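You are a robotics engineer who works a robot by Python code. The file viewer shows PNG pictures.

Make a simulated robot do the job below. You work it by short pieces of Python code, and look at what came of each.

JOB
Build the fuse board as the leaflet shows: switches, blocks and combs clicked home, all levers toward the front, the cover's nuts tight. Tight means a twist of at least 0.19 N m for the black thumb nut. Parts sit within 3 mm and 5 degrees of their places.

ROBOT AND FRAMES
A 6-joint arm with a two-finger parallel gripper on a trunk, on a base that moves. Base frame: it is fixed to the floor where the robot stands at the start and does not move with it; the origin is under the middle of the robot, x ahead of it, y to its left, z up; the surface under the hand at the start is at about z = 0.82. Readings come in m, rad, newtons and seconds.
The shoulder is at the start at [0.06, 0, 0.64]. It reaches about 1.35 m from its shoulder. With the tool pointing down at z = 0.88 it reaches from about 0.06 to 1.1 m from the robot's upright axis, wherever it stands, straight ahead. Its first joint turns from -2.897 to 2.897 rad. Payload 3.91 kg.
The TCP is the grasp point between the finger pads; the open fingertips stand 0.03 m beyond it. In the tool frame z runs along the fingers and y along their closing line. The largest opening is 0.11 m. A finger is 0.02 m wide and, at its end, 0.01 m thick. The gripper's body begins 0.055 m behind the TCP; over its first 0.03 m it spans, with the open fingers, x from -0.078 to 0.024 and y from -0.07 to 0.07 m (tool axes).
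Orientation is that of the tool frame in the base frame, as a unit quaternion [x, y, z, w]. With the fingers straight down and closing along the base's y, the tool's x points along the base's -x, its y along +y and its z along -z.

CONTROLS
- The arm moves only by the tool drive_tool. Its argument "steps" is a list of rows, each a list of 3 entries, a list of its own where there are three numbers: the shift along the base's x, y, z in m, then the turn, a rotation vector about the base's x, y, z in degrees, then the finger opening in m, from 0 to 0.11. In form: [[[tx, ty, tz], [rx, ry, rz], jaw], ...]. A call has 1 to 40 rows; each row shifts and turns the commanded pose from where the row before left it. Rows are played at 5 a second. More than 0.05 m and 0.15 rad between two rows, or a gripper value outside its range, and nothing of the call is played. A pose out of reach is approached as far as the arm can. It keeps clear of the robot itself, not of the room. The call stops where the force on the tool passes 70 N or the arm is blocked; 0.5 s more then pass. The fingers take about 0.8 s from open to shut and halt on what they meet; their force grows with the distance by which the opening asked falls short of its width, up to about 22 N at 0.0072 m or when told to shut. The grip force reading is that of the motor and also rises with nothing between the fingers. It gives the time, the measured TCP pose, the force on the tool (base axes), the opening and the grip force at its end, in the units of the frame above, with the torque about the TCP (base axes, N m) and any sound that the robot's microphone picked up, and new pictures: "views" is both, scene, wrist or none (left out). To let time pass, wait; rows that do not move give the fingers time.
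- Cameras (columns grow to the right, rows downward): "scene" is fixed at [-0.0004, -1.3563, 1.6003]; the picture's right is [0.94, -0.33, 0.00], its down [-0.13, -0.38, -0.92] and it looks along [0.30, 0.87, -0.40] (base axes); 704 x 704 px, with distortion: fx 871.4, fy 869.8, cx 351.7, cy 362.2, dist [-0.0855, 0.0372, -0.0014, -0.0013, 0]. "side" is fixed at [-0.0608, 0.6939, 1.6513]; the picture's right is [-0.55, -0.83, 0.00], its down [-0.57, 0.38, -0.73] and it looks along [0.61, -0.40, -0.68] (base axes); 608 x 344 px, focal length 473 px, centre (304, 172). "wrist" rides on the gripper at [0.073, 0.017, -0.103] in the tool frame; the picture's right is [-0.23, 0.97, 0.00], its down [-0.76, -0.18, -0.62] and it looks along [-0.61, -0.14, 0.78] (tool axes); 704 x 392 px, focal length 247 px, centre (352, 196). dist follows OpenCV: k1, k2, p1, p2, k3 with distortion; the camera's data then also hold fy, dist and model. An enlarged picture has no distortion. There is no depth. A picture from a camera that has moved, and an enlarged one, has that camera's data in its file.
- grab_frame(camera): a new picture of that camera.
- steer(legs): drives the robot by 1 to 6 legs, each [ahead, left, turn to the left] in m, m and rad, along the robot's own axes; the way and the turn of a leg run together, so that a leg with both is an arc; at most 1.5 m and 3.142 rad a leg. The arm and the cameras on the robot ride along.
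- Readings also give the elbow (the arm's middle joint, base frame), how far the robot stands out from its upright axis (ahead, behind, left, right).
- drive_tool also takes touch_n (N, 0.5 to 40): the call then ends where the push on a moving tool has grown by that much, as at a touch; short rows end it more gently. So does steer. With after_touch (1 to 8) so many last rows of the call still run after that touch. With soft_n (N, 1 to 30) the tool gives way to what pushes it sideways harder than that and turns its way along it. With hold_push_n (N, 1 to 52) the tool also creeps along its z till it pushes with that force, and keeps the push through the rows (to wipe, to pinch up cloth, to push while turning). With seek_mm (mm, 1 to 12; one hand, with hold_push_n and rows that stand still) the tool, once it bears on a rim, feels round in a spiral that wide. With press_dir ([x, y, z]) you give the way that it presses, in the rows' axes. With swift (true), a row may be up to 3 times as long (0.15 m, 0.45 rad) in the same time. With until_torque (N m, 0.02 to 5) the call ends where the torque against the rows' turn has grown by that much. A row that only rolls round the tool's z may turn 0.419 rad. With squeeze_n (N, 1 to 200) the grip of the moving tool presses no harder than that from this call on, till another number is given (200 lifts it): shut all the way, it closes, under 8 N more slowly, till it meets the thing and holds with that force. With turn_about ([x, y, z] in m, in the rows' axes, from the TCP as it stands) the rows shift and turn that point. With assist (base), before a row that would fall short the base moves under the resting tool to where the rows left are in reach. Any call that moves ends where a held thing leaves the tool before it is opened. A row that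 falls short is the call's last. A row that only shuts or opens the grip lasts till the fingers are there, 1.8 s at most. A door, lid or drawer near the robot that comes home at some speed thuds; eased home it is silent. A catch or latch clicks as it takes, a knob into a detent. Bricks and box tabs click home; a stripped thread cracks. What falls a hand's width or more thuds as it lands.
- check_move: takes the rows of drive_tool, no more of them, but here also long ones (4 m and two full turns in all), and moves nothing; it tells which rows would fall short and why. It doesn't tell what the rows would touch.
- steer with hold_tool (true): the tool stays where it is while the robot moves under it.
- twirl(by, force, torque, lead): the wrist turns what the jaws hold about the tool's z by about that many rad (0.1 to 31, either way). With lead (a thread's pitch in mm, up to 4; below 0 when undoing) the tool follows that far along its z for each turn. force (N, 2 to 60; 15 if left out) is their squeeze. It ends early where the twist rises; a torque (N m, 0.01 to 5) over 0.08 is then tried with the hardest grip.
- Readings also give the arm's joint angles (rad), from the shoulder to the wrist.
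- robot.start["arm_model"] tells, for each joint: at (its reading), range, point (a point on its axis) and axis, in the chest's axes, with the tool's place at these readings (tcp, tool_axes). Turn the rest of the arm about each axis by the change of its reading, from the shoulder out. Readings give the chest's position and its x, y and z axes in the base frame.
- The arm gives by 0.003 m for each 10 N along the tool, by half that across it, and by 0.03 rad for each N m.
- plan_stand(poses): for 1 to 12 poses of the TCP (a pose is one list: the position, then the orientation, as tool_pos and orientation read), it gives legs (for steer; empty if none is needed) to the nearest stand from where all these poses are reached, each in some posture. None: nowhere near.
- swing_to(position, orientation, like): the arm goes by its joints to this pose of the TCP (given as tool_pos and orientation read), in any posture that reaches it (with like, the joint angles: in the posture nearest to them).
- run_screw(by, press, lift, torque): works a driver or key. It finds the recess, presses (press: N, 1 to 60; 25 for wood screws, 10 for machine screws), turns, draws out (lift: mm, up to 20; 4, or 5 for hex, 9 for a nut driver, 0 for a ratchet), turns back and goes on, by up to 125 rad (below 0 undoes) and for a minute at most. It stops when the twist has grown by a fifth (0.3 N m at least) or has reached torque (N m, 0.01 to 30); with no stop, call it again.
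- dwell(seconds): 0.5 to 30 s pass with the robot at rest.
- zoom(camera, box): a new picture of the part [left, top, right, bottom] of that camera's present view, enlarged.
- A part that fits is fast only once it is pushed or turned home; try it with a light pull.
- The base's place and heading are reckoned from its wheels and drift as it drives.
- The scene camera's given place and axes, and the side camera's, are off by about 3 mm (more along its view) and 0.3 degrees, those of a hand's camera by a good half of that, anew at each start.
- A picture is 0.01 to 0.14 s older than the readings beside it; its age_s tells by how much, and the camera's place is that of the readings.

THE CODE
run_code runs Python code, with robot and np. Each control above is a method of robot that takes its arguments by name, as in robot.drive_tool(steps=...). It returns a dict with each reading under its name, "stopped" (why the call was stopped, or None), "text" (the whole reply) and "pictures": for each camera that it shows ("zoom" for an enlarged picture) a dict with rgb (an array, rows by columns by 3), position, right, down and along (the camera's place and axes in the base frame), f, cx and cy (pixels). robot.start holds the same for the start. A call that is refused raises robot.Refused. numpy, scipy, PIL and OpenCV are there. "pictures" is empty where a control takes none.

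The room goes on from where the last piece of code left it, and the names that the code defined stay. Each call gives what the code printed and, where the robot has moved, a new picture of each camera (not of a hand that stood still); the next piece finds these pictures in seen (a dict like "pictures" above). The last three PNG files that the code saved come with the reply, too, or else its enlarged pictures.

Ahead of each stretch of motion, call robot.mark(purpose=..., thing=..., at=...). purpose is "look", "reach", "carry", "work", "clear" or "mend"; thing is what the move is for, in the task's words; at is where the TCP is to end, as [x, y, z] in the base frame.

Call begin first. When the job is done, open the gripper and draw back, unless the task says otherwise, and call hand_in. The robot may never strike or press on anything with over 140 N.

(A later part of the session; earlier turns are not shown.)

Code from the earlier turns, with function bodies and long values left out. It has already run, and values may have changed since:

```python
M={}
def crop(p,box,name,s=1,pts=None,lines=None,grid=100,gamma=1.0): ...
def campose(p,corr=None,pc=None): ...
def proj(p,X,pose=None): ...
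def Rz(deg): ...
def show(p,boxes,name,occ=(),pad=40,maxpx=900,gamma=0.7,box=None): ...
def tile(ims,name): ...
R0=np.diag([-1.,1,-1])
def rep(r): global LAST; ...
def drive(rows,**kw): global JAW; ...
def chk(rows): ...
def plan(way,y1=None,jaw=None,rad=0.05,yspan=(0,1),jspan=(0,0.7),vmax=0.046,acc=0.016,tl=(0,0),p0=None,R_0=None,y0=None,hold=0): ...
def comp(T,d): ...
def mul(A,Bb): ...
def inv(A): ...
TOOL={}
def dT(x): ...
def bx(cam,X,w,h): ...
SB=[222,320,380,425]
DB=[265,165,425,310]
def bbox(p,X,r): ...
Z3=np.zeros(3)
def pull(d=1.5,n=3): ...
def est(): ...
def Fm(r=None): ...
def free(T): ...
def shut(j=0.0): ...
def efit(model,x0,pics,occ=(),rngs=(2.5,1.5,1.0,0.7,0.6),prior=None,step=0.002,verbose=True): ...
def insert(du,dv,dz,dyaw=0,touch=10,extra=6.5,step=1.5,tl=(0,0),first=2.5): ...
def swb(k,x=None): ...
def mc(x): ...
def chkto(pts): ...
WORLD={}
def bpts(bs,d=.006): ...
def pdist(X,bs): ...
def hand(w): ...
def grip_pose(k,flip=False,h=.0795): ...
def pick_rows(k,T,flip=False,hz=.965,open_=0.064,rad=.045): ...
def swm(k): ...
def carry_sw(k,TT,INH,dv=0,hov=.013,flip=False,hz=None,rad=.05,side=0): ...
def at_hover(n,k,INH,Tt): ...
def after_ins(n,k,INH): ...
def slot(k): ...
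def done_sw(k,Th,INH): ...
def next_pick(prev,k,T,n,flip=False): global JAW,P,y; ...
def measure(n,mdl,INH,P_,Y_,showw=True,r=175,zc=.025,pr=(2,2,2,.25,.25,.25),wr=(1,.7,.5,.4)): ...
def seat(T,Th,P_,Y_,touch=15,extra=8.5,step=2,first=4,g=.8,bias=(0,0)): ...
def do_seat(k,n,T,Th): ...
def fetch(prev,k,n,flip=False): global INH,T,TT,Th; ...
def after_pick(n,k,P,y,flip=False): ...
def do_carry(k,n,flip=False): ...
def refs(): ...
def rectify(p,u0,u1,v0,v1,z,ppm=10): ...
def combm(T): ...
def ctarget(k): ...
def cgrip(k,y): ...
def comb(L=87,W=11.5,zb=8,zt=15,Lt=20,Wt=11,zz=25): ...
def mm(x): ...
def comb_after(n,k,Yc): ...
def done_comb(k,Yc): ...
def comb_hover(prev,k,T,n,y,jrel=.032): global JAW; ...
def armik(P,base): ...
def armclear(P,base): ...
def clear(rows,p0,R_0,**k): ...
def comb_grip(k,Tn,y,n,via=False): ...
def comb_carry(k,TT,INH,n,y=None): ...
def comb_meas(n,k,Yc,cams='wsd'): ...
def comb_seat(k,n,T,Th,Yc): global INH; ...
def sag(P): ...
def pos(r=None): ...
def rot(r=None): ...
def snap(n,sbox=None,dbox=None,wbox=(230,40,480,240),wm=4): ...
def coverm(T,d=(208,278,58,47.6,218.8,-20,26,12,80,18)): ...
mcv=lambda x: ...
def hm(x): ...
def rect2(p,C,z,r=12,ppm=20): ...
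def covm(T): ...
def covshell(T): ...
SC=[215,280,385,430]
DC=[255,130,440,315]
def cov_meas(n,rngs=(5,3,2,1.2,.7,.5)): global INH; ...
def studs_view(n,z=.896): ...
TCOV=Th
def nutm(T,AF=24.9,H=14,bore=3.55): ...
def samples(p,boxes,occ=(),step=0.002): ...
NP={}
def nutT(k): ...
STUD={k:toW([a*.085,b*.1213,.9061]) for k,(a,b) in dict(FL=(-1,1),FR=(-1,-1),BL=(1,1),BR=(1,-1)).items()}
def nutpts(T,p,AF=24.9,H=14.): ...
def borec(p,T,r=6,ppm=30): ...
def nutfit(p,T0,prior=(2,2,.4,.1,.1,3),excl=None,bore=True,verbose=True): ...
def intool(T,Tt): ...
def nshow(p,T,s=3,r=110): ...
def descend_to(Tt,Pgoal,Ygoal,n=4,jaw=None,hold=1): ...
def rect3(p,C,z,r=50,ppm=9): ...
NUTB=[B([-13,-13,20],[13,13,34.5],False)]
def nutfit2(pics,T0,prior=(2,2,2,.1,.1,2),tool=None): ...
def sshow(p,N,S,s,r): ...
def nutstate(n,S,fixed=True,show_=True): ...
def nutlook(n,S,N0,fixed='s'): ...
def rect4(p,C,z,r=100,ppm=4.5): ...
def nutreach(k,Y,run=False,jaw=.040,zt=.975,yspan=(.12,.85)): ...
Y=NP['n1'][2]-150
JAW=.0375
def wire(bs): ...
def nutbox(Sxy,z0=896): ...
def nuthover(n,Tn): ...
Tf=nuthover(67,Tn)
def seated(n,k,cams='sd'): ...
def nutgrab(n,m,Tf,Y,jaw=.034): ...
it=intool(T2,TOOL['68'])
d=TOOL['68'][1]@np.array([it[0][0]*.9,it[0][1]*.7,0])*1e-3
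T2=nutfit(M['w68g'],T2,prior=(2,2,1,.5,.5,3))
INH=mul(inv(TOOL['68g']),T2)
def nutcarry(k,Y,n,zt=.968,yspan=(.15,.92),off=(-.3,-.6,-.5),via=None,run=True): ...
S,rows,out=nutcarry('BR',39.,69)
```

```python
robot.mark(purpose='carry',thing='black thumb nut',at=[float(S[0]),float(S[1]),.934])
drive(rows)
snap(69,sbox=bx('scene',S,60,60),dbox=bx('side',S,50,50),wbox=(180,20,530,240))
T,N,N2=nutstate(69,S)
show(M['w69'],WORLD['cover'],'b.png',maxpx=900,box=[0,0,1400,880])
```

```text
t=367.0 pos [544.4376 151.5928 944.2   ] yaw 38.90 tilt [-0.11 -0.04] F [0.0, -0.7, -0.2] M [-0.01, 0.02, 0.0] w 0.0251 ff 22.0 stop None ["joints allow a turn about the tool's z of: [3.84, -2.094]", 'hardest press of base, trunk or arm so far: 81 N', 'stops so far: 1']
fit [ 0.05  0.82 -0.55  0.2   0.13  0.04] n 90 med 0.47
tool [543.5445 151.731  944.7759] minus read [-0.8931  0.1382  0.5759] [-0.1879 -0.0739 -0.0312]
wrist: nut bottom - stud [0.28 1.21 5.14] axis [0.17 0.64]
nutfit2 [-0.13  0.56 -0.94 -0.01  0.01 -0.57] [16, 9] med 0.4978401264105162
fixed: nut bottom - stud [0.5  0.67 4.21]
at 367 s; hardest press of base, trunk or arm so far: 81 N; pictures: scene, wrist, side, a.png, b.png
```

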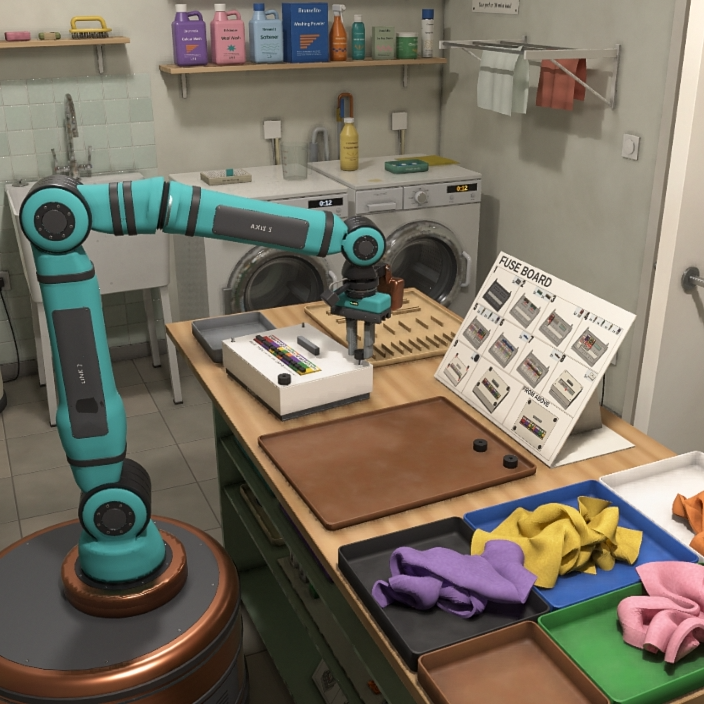

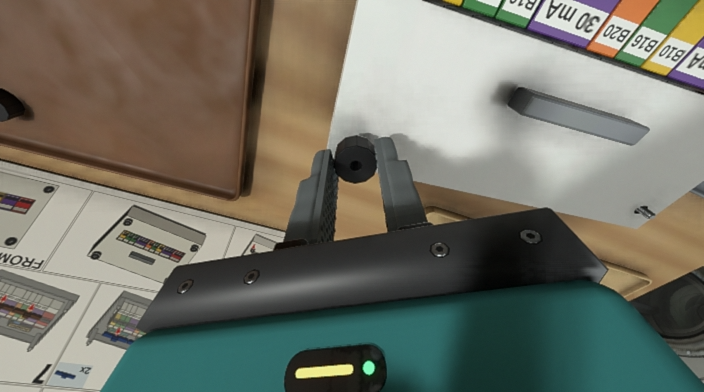

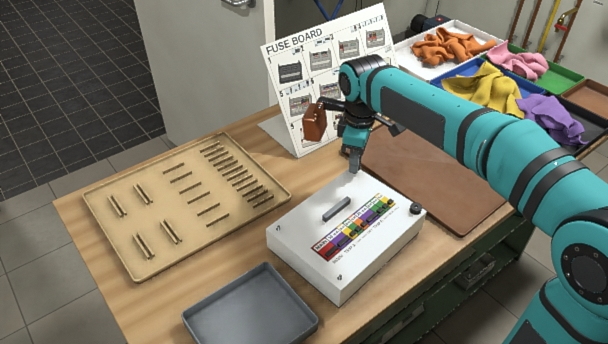

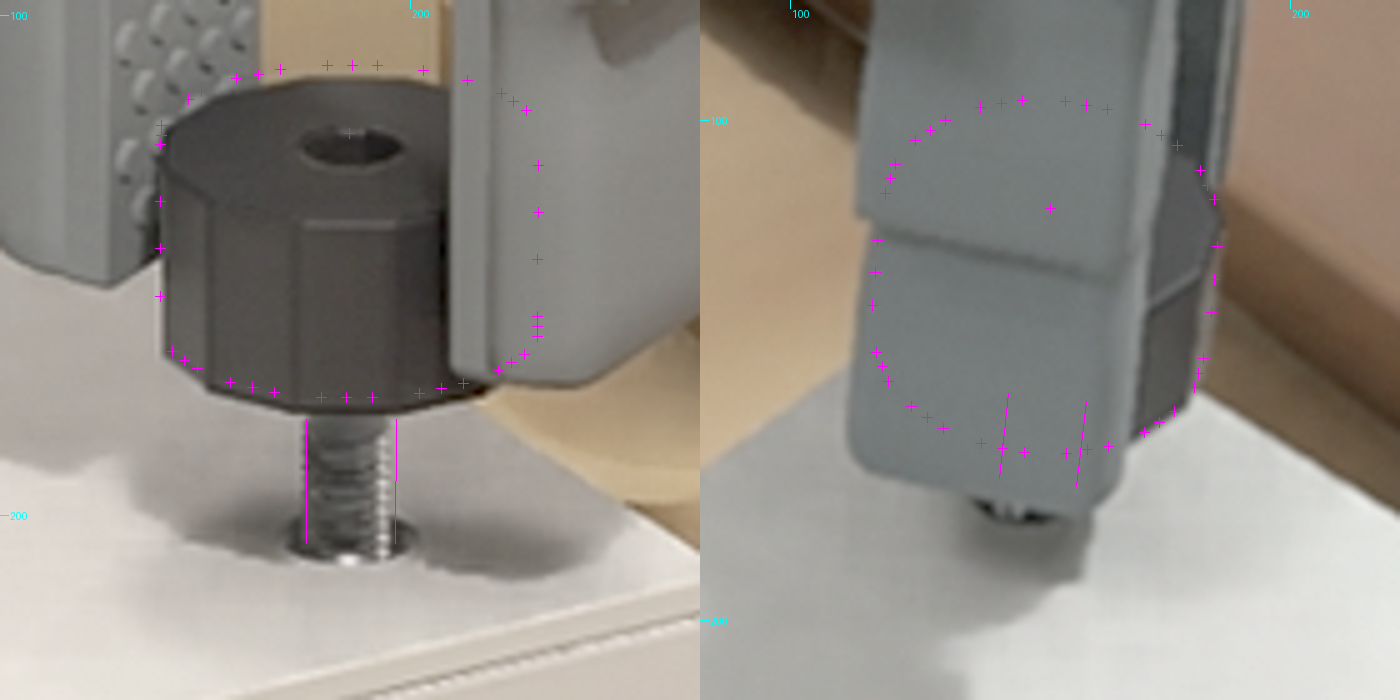

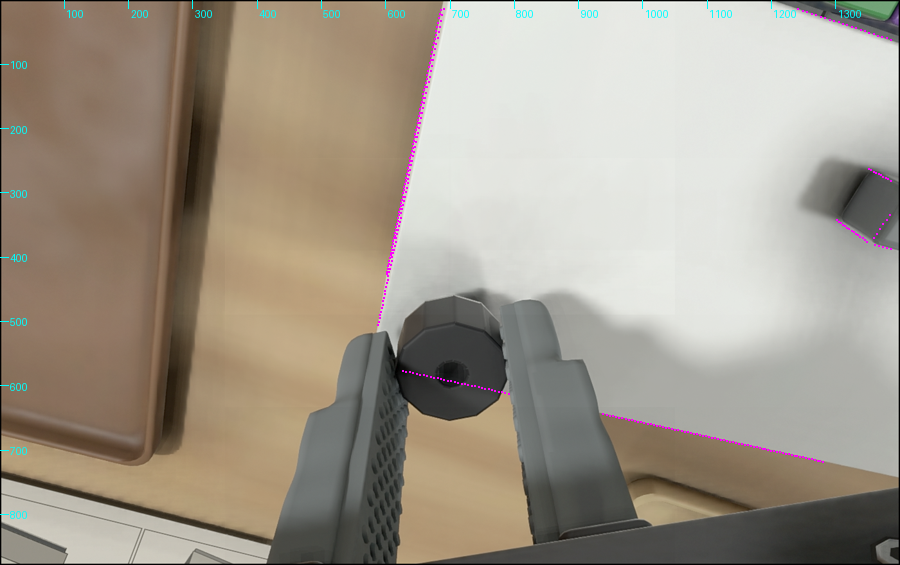

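```python
print(SC,DC,SB,DB)
snap('69c',sbox=[212,310,384,428],dbox=[256,156,436,314],wbox=None)
TC0=TCOV
x=efit(lambda x:covm(comp(TC0,dT(x))),np.zeros(6),[M['s69c'],M['d69c']],WORLD['nFR'],rngs=(1.2,.8,.5,.4),prior=(1,1,.3,.05,.05,.3))
TC1=comp(TC0,dT(x)); print((TC1[0]-TC0[0])*1e3)
def stshow(p,S,s=8,r=35):
    o=campose(p)[0]; h=np.cross(o-S,[0,0,1]); h/=np.linalg.norm(h)
    lines=[[proj(p,S+h*.003*k+[0,0,-.001]),proj(p,S+h*.003*k+[0,0,-.010])] for k in(-1,1)]
    return crop(p,bbox(p,S+[0,0,-.005],r),None,s,pts=[proj(p,S)],lines=lines,gamma=.7,grid=0)
tile([stshow(M[c+'69c'],STUD[k],s=6) for k in('BL','FL') for c in 'sd'],'a.png')
```

```text
[215, 280, 385, 430] [255, 130, 440, 315] [222, 320, 380, 425] [265, 165, 425, 310]
fit [-0.13  0.1  -0.05 -0.02 -0.03 -0.04] n 2125 med 0.54
[-0.1479  0.0666 -0.0485]
at 367 s; hardest press of base, trunk or arm so far: 81 N; pictures: a.png
```

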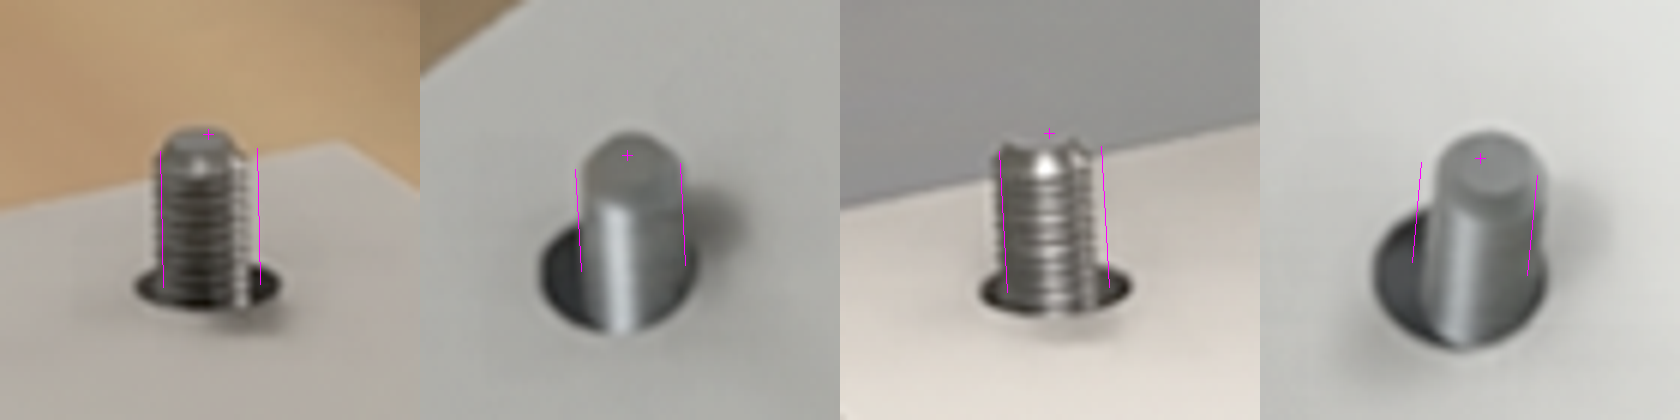

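```python
for k in STUD: STUD[k]=STUD[k]+[-.00052,-.00005,0]
TCOV=(TCOV[0]+[-.0003,0,0],TCOV[1]); WORLD['cover']=covm(TCOV); WORLD['nFR']=nutbox(STUD['FR'])
S=STUD['BR']
r=drive([[[-.0003,-.0004,-.0012],Z3,0],[[-.0002,-.0002,-.0018],Z3,0]]+[[[0,0,-.0015],Z3,0]]*3+[[[0,0,-.001],Z3,0]]*5,touch_n=3)
T,Nf=nutlook(70,S,INH)
N2=nutfit2([M['s70'],M['d70']],Nf,tool=T,prior=(2,2,2,.1,.1,5)); print('fixed: bottom over cover',np.round((N2[0]-[S[0],S[1],.910])*1e3,2))
```

```text
t=368.5 pos [544.231  149.6936 939.3   ] yaw 38.90 tilt [-0.11 -0.04] F [0.7, 0.0, 0.4] M [-0.02, 0.01, 0.02] w 0.0251 ff 21.9 stop stopped in row 5: the force on the tool changed by as much as was asked; the commanded pose now lies on the row's line, as far along as the tool got ["joints allow a turn about the tool's z of: [3.84, -2.094]", 'hardest press of base, trunk or arm so far: 81 N', 'stops so far: 1', "stopped in row 5: the force on the tool changed by as much as was asked; the commanded pose now lies on the row's line, as far along as the tool got"]
fit [ 0.3   0.03 -0.41 -0.06 -0.02 -0.07] n 79 med 0.09
tool [543.192  148.984  940.1693] minus read [-1.0389 -0.7095  0.8693] [ 0.1122 -0.0019  0.0715]
tool - stud [ 0.76 -0.87 34.07] tilt [0.04 0.  ]
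nut: e 0.64 bottom over cover [ 0.19 -1.35 10.58] in tool (array([ 0.63,  0.1 , 19.59]), np.float64(-0.59)) lean [0.11 0.71]
nutfit2 [-0.46  0.1  -0.55 -0.01  0.01 -1.49] [16, 9] med 0.46957819681209595
fixed: bottom over cover [ 0.69 -1.21 10.02]
at 368 s; hardest press of base, trunk or arm so far: 81 N; pictures: scene, wrist, side, a.png
```

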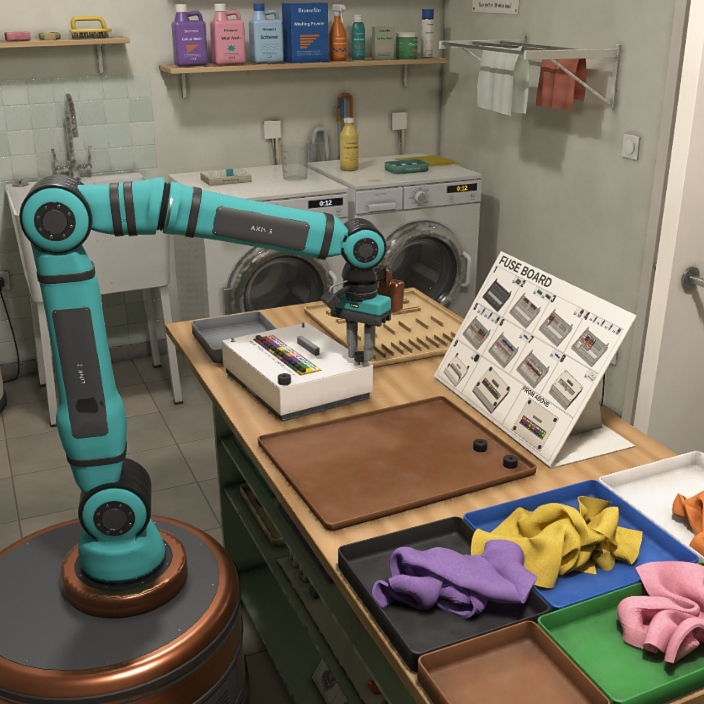

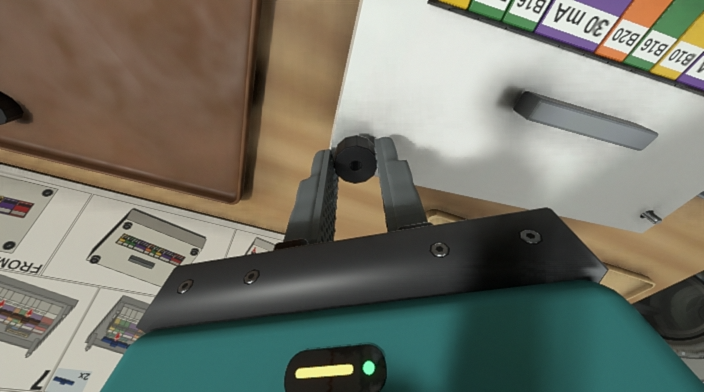

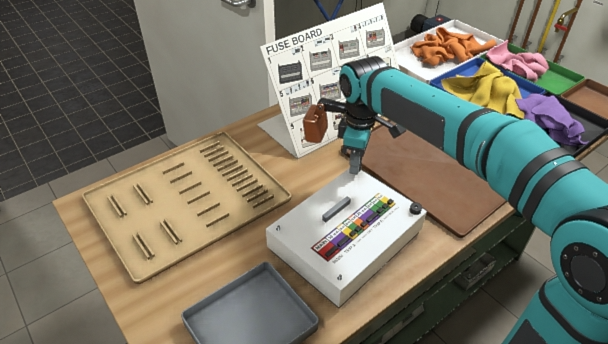

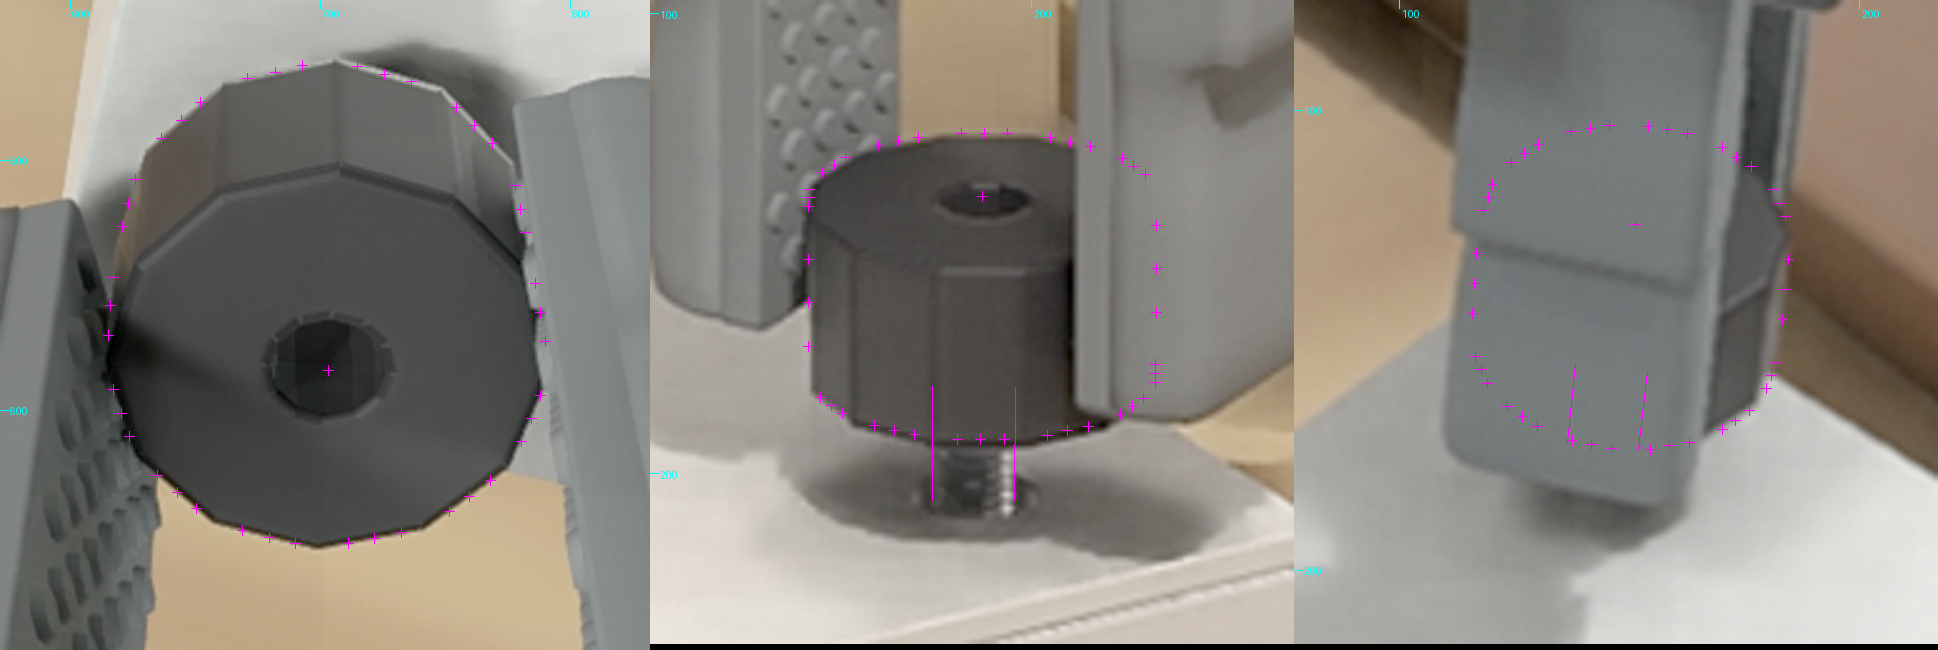

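```python
r=drive([[[-.0004,.0014,.0003],Z3,0],[Z3,Z3,0]]+[[[0,0,-.001],Z3,0]]*8,touch_n=3)
T,Nf=nutlook(71,S,INH)
N2=nutfit2([M['s71'],M['d71']],Nf,tool=T,prior=(2,2,2,.1,.1,5)); print('fixed: bottom over cover',np.round((N2[0]-[S[0],S[1],.910])*1e3,2))
```

```text
t=370.9 pos [543.4334 150.3964 934.6   ] yaw 38.90 tilt [-0.11 -0.04] F [0.1, -0.6, -0.4] M [-0.03, -0.01, -0.05] w 0.0251 ff 21.9 stop stopped in row 10: the force on the tool changed by as much as was asked; the commanded pose now lies on the row's line, as far along as the tool got ["joints allow a turn about the tool's z of: [3.84, -2.094]", 'hardest press of base, trunk or arm so far: 81 N', 'stops so far: 1', "stopped in row 10: the force on the tool changed by as much as was asked; the commanded pose now lies on the row's line, as far along as the tool got"]
fit [-0.23  0.58 -0.05 -0.   -0.01 -0.08] n 58 med 0.09
tool [542.8302 150.5972 934.3604] minus read [-0.6032  0.2009 -0.2396] [ 0.0601 -0.0289  0.0527]
tool - stud [ 0.39  0.74 28.26] tilt [ 0.07 -0.05]
nut: e 0.59 bottom over cover [-0.29  0.36  4.73] in tool (array([ 0.63,  0.05, 19.63]), np.float64(-0.03)) lean [0.77 0.05]
nutfit2 [-0.71 -0.06 -0.52  0.   -0.01 -0.37] [16, 8] med 0.39970906248879257
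fixed: bottom over cover [0.58 0.54 4.19]
at 371 s; hardest press of base, trunk or arm so far: 81 N; pictures: scene, wrist, side, a.png
```

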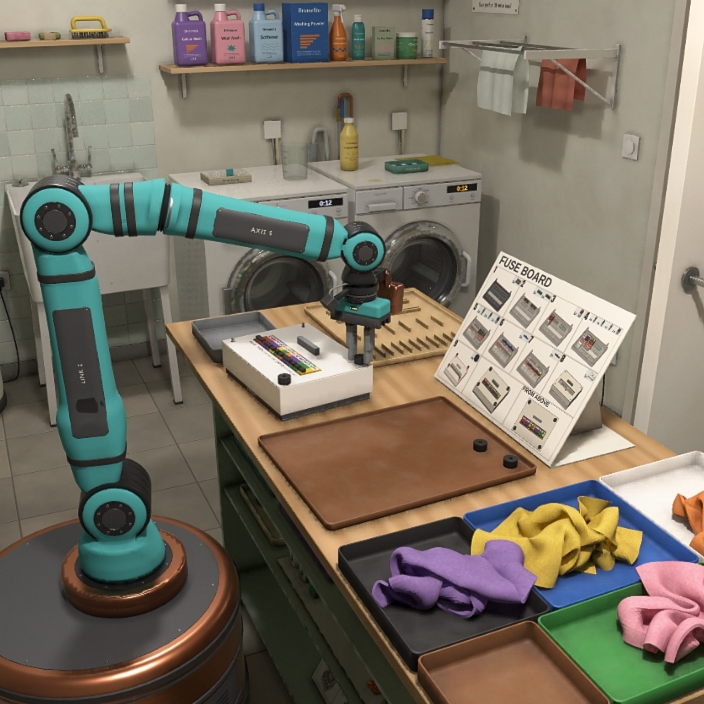

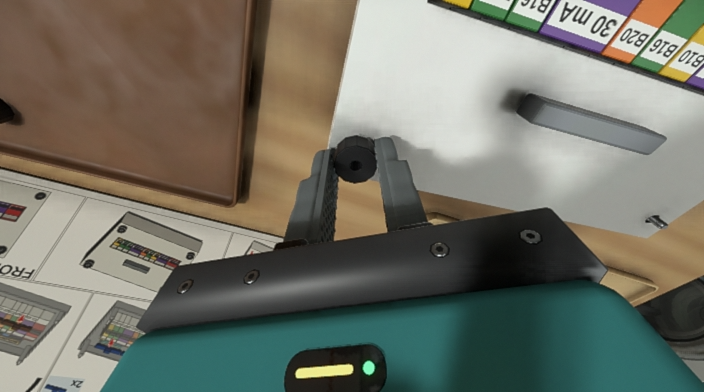

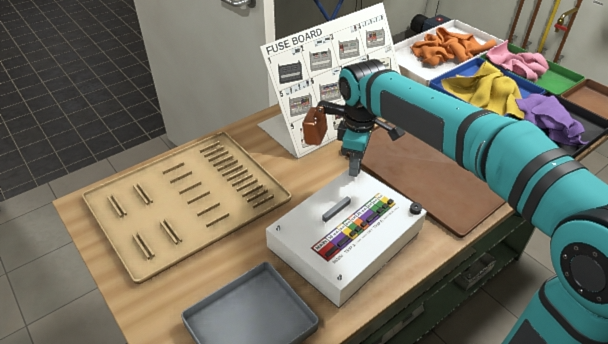

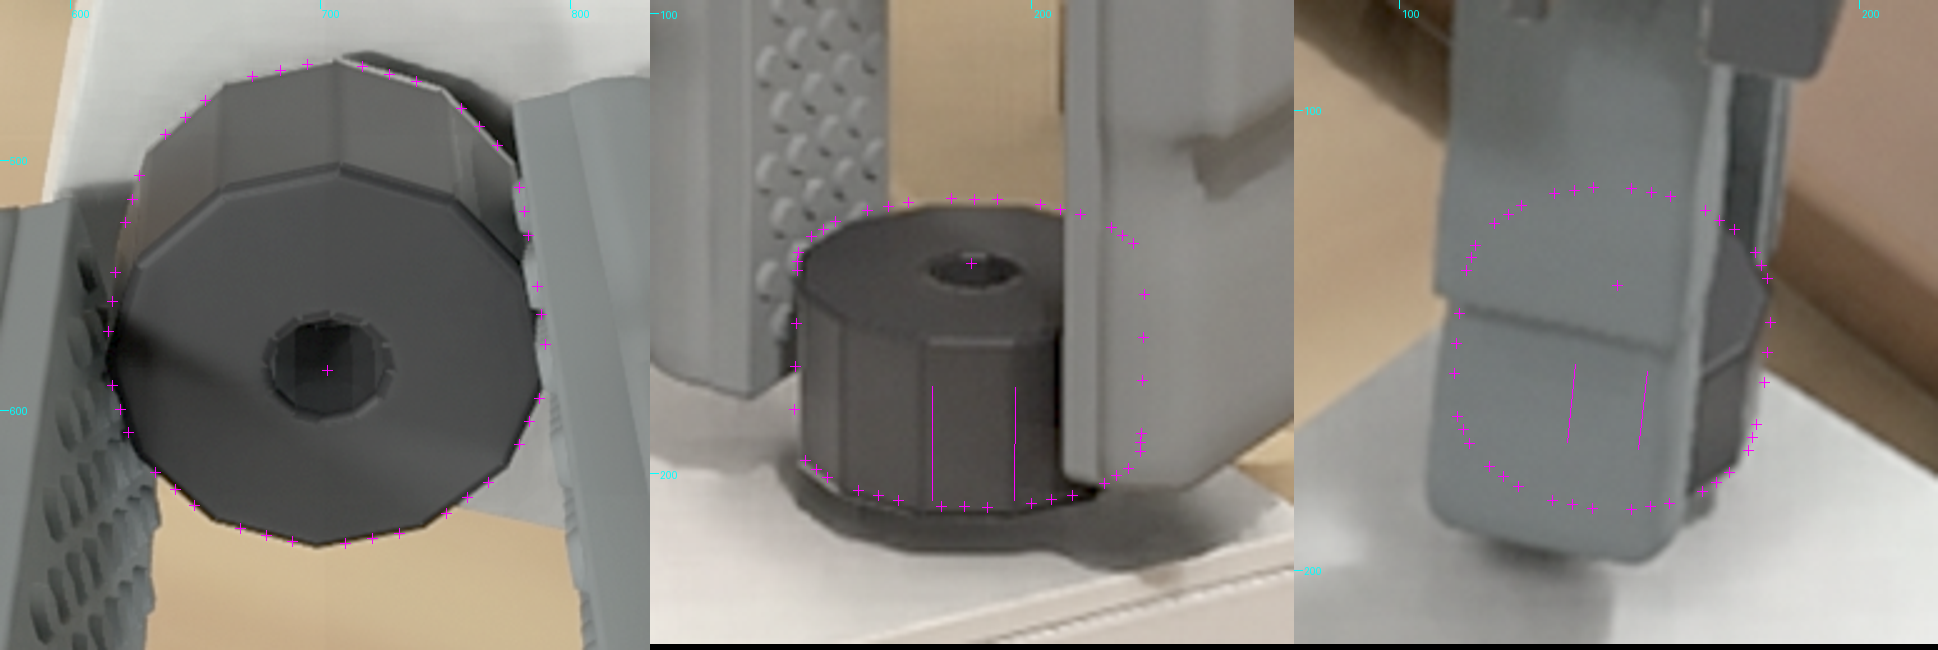

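```python
robot.mark(purpose='work',thing='black thumb nut',at=[float(S[0]),float(S[1]),.930])
def tw(by=31):
    global JAW
    r=rep(robot.twirl(by=by,force=15,torque=.28,lead=1.0)); JAW=round(r['grip_width'],4); return r
r=tw()
T,Nf=nutlook(72,S,(np.array([0,0,.0205]),INH[1]))
N2=nutfit2([M['s72'],M['d72']],Nf,tool=T,prior=(2,2,2,.1,.1,5)); print('fixed: bottom over cover',np.round((N2[0]-[S[0],S[1],.910])*1e3,2))
```

```text
t=437.1 pos [542.9358 151.0981 930.2   ] yaw -160.67 tilt [ 0.02 -0.11] F [-0.1, 0.6, 0.1] M [0.0, 0.03, 0.03] w 0.0403 ff 0.0 stop None ['mean force: [0.13, 0.01, 0.15]', 'hardest press of base, trunk or arm so far: 81 N', 'stops so far: 1', 'fingers rolled: 22.34', 'strokes: 8']
fit [-1.37 -0.83  1.25 -0.14  0.17 -0.04] n 136 med 0.21
tool [541.4729 150.1515 929.3574] minus read [-1.4629 -0.9466 -0.8426] [-0.1088 -0.1886  0.0435]
tool - stud [-0.96  0.3  23.26] tilt [ 0.3  -0.09]
nut: e 0.33 bottom over cover [-0.48  0.24 -0.56] in tool (array([ 0.14,  0.13, 19.92]), np.float64(-0.36)) lean [-0.8  -0.21]
nutfit2 [ 1.07  0.15  0.87 -0.    0.   -0.82] [10, 8] med 0.22979805434392975
fixed: bottom over cover [0.39 0.14 0.32]
at 437 s; hardest press of base, trunk or arm so far: 81 N; pictures: scene, wrist, side, a.png
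```

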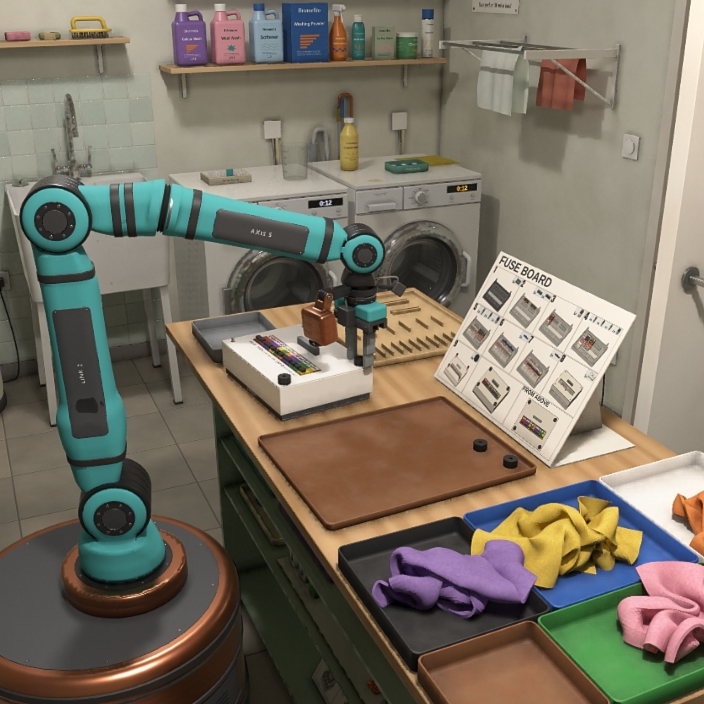

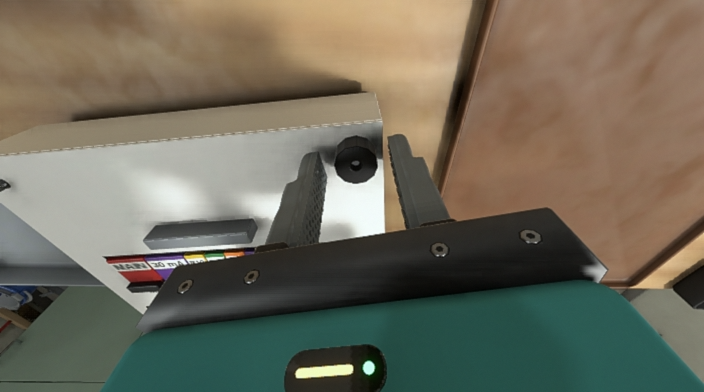

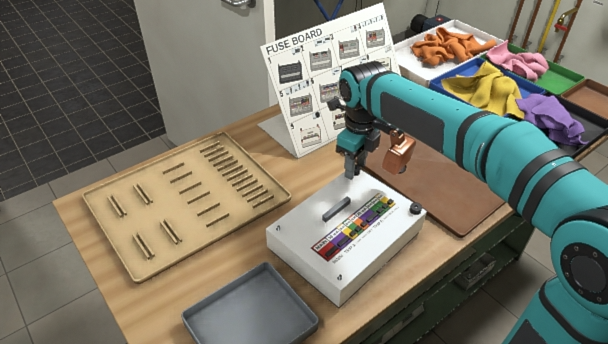

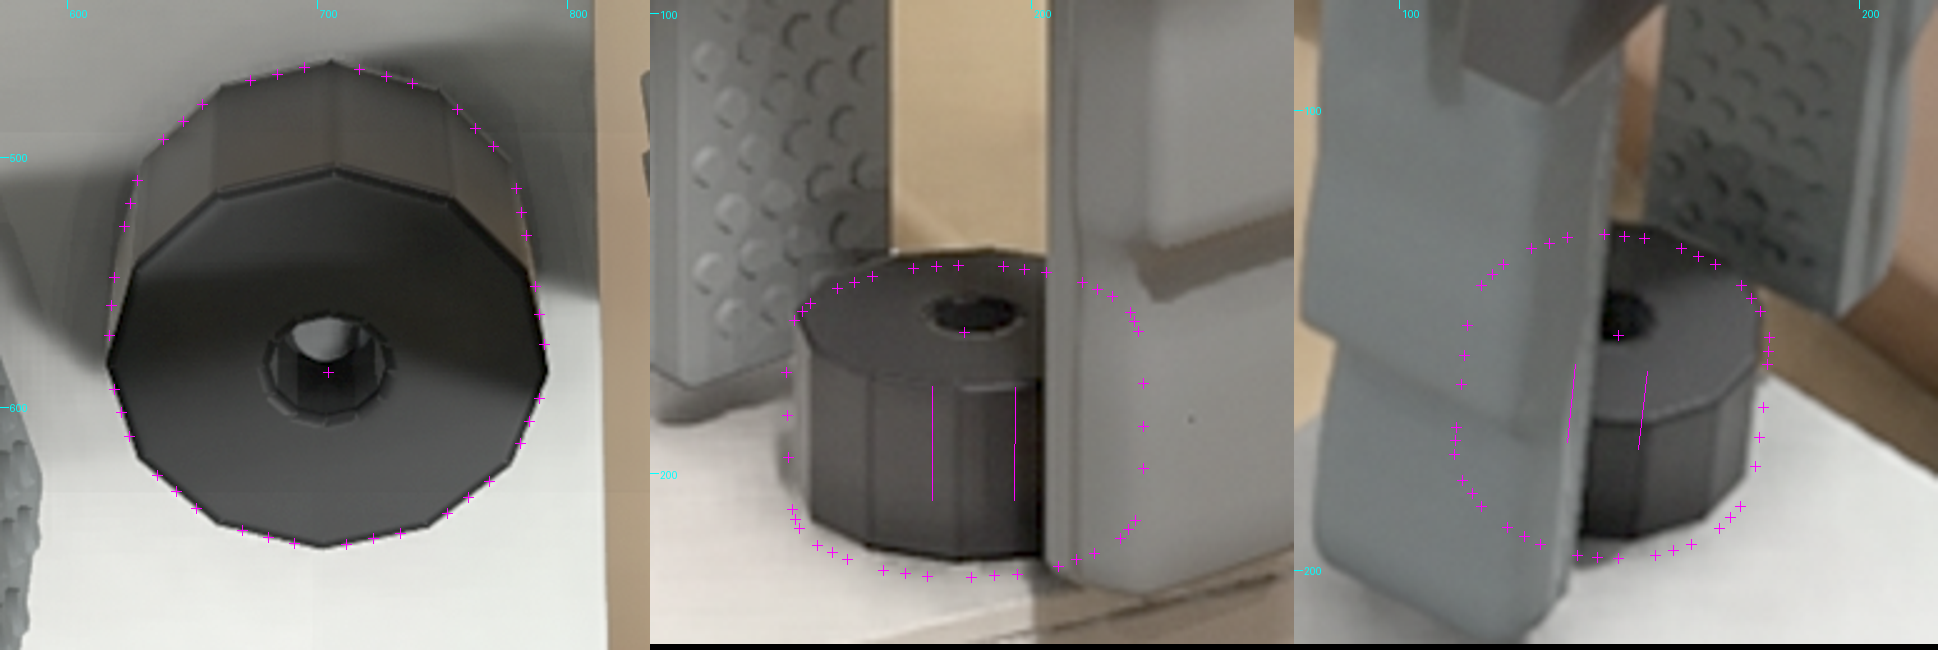

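```python
r=tw(12)
T,Nf=nutlook(73,S,(np.array([0,0,.0205]),INH[1]))
N2=nutfit2([M['s73'],M['d73']],Nf,tool=T,prior=(2,2,2,.1,.1,5)); print('fixed: bottom over cover',np.round((N2[0]-[S[0],S[1],.910])*1e3,2))
```

```text
t=470.1 pos [542.8362 151.1985 930.1   ] yaw -89.52 tilt [-0.49  0.32] F [0.3, 1.0, 0.4] M [0.04, 0.02, 0.02] w 0.0393 ff 0.1 stop the twist at the wrist rose to the torque asked for ['mean force: [0.17, -0.01, 0.22]', 'hardest press of base, trunk or arm so far: 81 N', 'stops so far: 1', 'fingers rolled: 4.904', 'strokes: 4', 'stopped: the twist at the wrist rose to the torque asked for']
fit [ 0.03 -0.76  0.73  0.1  -0.08 -0.01] n 116 med 0.21
tool [542.6715 150.9767 929.3247] minus read [-0.1647 -0.2217 -0.7753] [-0.11    0.1057  0.0199]
tool - stud [ 0.24  1.12 23.22] tilt [-0.43 -0.6 ]
nut: e 0.18 bottom over cover [0.05 0.47 0.43] in tool (array([-0.44,  0.05, 18.9 ]), np.float64(8.84)) lean [0.42 0.07]
nutfit2 [-0.21  0.01 -0.28  0.   -0.01 -0.  ] [20, 11] med 0.42661316953575434
fixed: bottom over cover [0.01 0.33 0.15]
at 470 s; hardest press of base, trunk or arm so far: 81 N; pictures: scene, wrist, side, a.png
```

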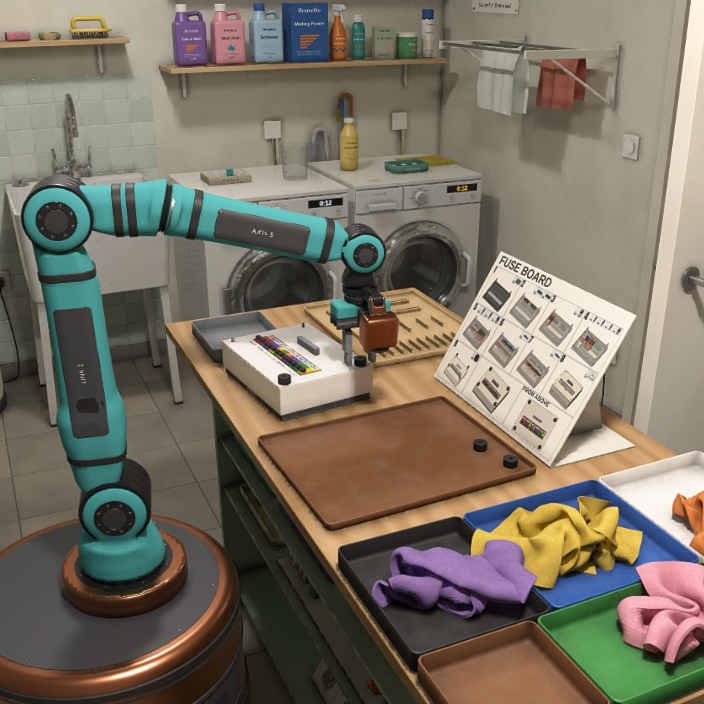

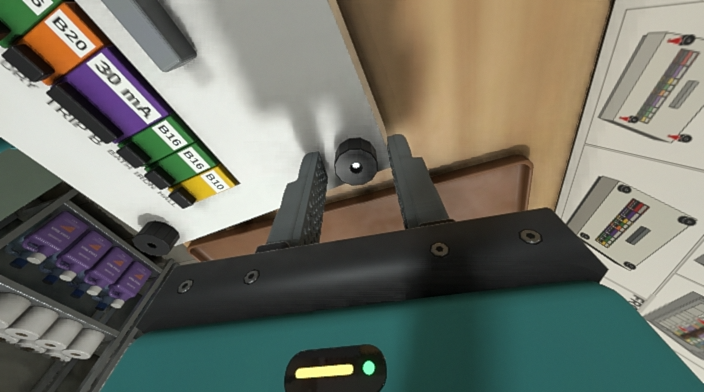

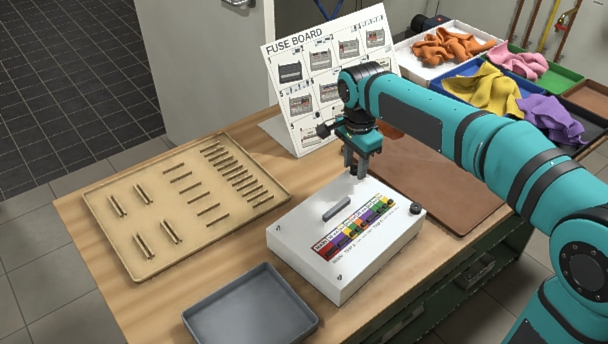

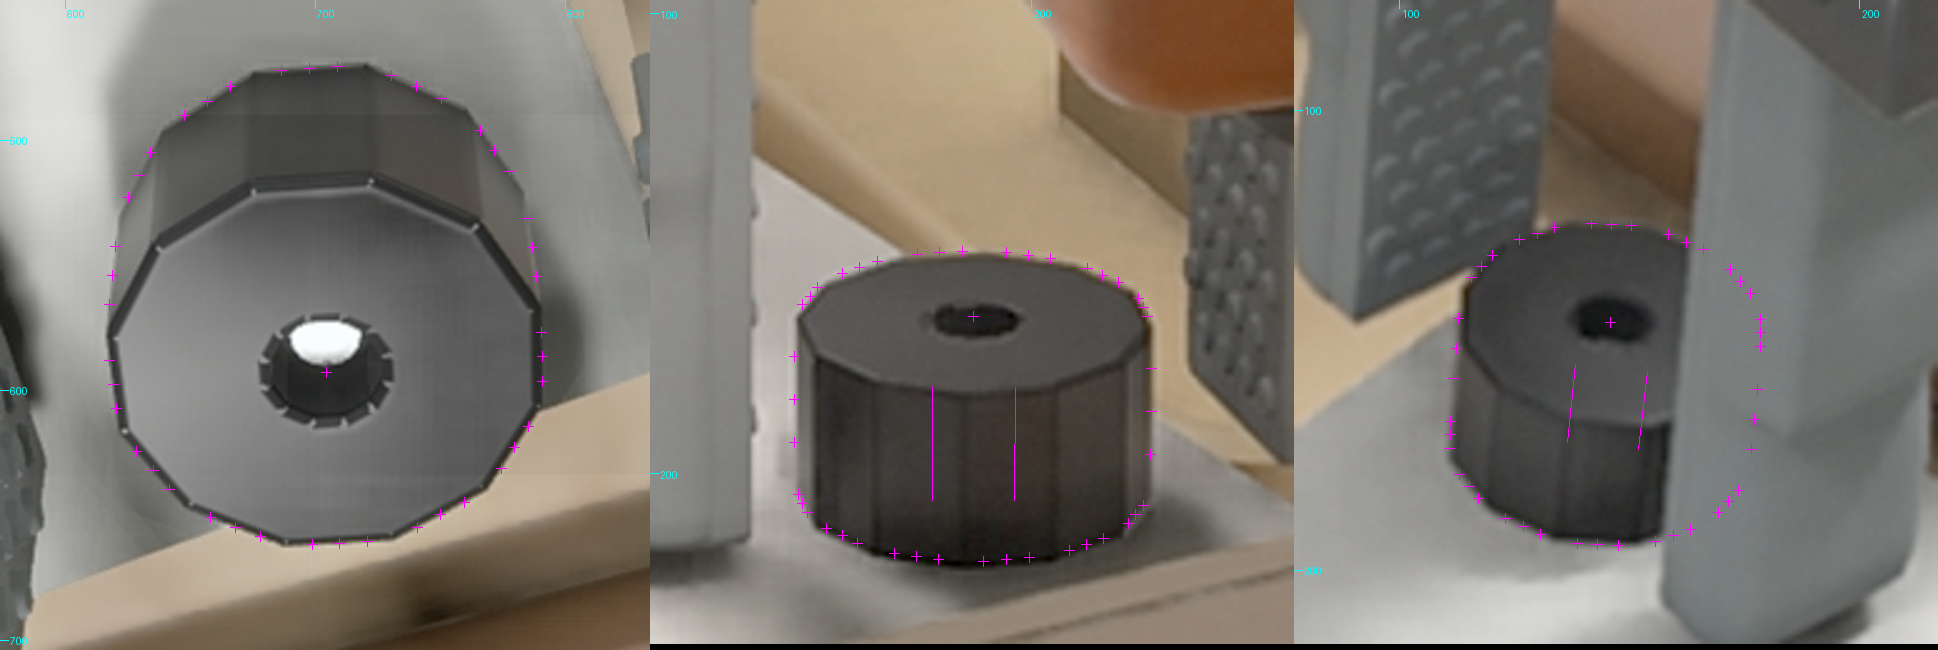

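```python
WORLD['nBR']=nutbox(STUD['BR'])
Y=NP['n2'][2]-90
rows,Tn=nutreach('n2',Y)
o=clear(rows,pos(),rot(),thr=.03)
if min(v[0] for v in o.values())>3:
    robot.mark(purpose='reach',thing='black thumb nut',at=[float(Tn[0][0]),float(Tn[0][1]),.859])
    drive(rows); Tf=nuthover(74,Tn)
```

```text
clearance {'base': (10.6, 0), 'cover': (6.6, 0), 'nBR': (6.8, 0), 'n2': (13.3, 11), 'rim': (14.8, 11)} of 13
arm {'table': 110, 'grey': 230, 'base': 163, 'cover': 161}
grasp pose
clearance {'n2': (4.5, 0), 'rim': (8.2, 0)} of 1
arm {'table': 109, 'grey': 230, 'base': 172, 'cover': 159}
clearance {'base': (10.6, 0), 'cover': (6.6, 0), 'nBR': (6.8, 0), 'n2': (13.3, 11), 'rim': (14.8, 11)} of 13
arm {'table': 110, 'grey': 230, 'base': 163, 'cover': 161}
t=473.2 pos [ 671.9601 -128.1569  879.8   ] yaw -80.43 tilt [-0.07 -0.09] F [0.4, 0.8, 1.0] M [0.04, 0.02, 0.03] w 0.0393 ff 0.1 stop None ["joints allow a turn about the tool's z of: [2.094, -3.84]", 'hardest press of base, trunk or arm so far: 81 N', 'stops so far: 1']
nutfit [ 0.38  0.84  0.76  0.01 -0.   -1.36] n 42 med px 0.12 bore (array([-0.09, -1.12]), np.float64(3.49))
[ 673.9736 -127.483   839.7589] (array([ 0.58,  0.94, 40.98]), np.float64(1.05))
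at 473 s; hardest press of base, trunk or arm so far: 81 N; pictures: scene, wrist, side, a.png
```

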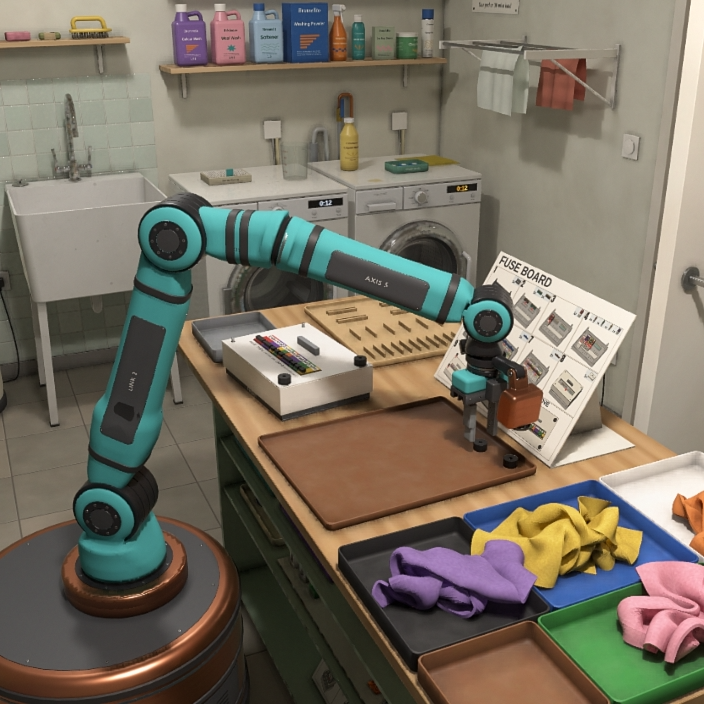

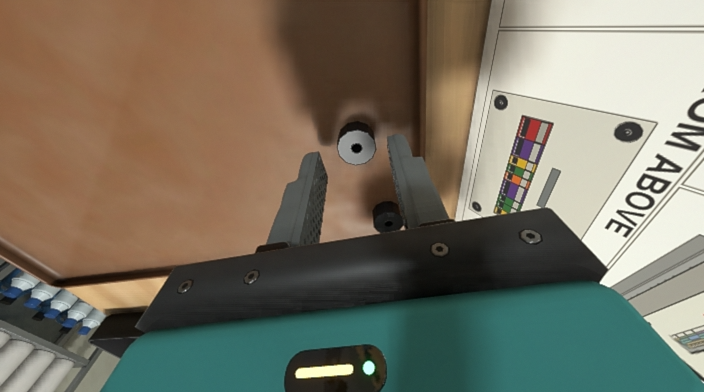

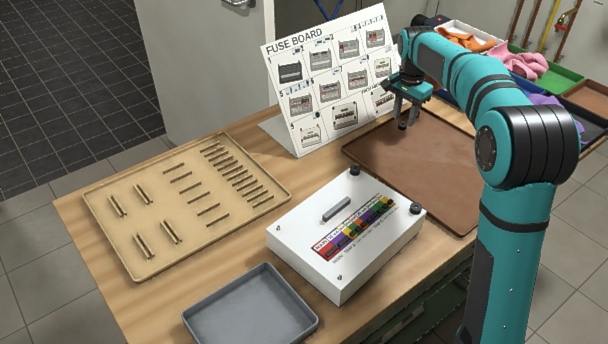

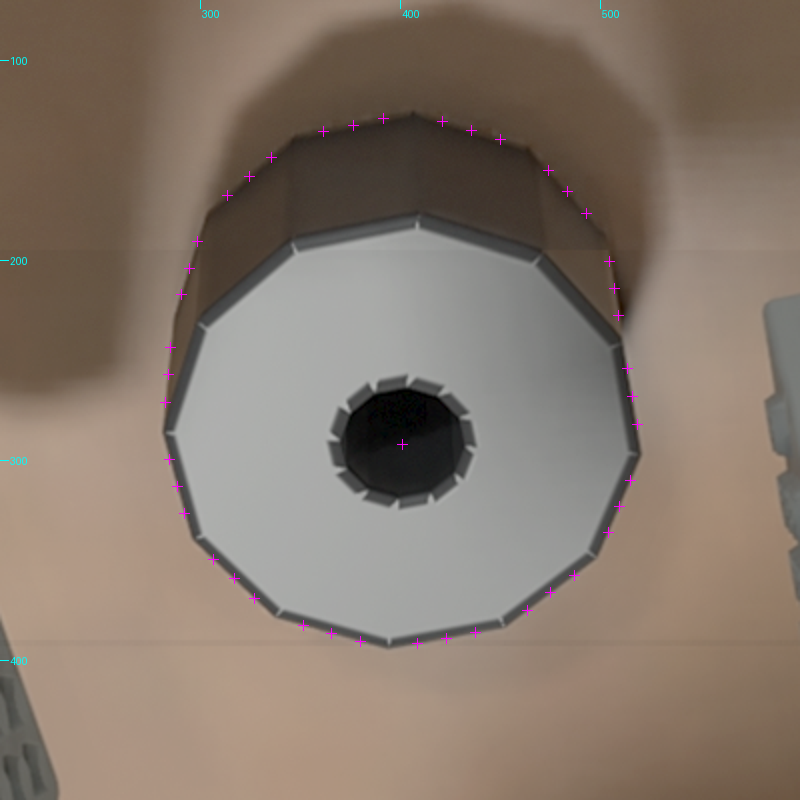

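```python
def nutgrab(n,m,Tf,Y,jaw=.034):
    Tt=TOOL[str(n)]; Nw=Tf[0]
    a=np.degrees(np.arctan2(Tf[1][1,0],Tf[1][0,0])); Yg=Y+((a-Y+15)%30-15); print('yaw',Yg)
    rows=descend_to(Tt,Nw+[0,0,.0203],Yg,jaw=jaw,hold=0)
    r=drive(rows,touch_n=4)
    snap(m,wbox=(290,110,420,230),wm=6); m=str(m)
    T2=nutfit(M['w'+m],Tf,prior=(3,3,1,.1,.1,3)); it=intool(T2,TOOL[m]); print(it)
    if r['stopped'] is None and abs(r['force'][2])<2.5 and abs(it[0][0])<2.2 and abs(it[0][1])<2.2 and it[0][2]<22:
        if abs(it[0][0])>.7:
            d=TOOL[m][1]@np.array([it[0][0]*.9,it[0][1]*.6,0])*1e-3; d[2]=0; drive([[d,Z3,jaw],[Z3,Z3,0.]])
        else: drive(shut(0.))
        m+='g'; snap(m,wbox=(290,110,420,230),wm=6)
        T2=nutfit(M['w'+m],T2,prior=(2,2,1,.5,.5,3)); print('gripped',intool(T2,TOOL[m]))
    nshow(M['w'+m],T2,s=2,r=200).save('a.png')
    return T2,mul(inv(TOOL[m]),T2)
T2,INH=nutgrab(74,75,Tf,Y)
```

```text
yaw -81.43034233820643
move [  0.8587   0.6583 -20.6784] [ 0.0985  0.041  -1.0485]
t=475.4 pos [ 674.2611 -127.865   858.9   ] yaw -81.33 tilt [0.07 0.09] F [0.0, -0.4, -0.2] M [0.01, 0.01, 0.0] w 0.0342 ff 0.0 stop None ["joints allow a turn about the tool's z of: [2.094, -3.84]", 'hardest press of base, trunk or arm so far: 81 N', 'stops so far: 1']
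nutfit [ 0.22 -0.71 -0.26  0.01  0.01 -0.32] n 41 med px 0.26 bore (array([-0.89, -1.  ]), np.float64(3.37))
(array([-0.15,  0.05, 19.69]), np.float64(0.41))
t=476.1 pos [ 674.4629 -127.3657  859.3   ] yaw -81.33 tilt [0.07 0.09] F [-0.8, 0.5, -0.5] M [-0.05, -0.05, 0.0] w 0.0241 ff 21.5 stop None ['mean force: [-0.06, 0.03, -0.12]', "joints allow a turn about the tool's z of: [2.094, -3.84]", 'hardest press of base, trunk or arm so far: 81 N', 'stops so far: 1']
nutfit [ 0.24 -0.09 -0.09  0.26  0.51 -0.37] n 42 med px 0.26 bore (array([-0.75, -0.76]), np.float64(3.41))
gripped (array([-0.72,  0.03, 20.19]), np.float64(0.78))
at 476 s; hardest press of base, trunk or arm so far: 81 N; pictures: scene, wrist, side, a.png
```

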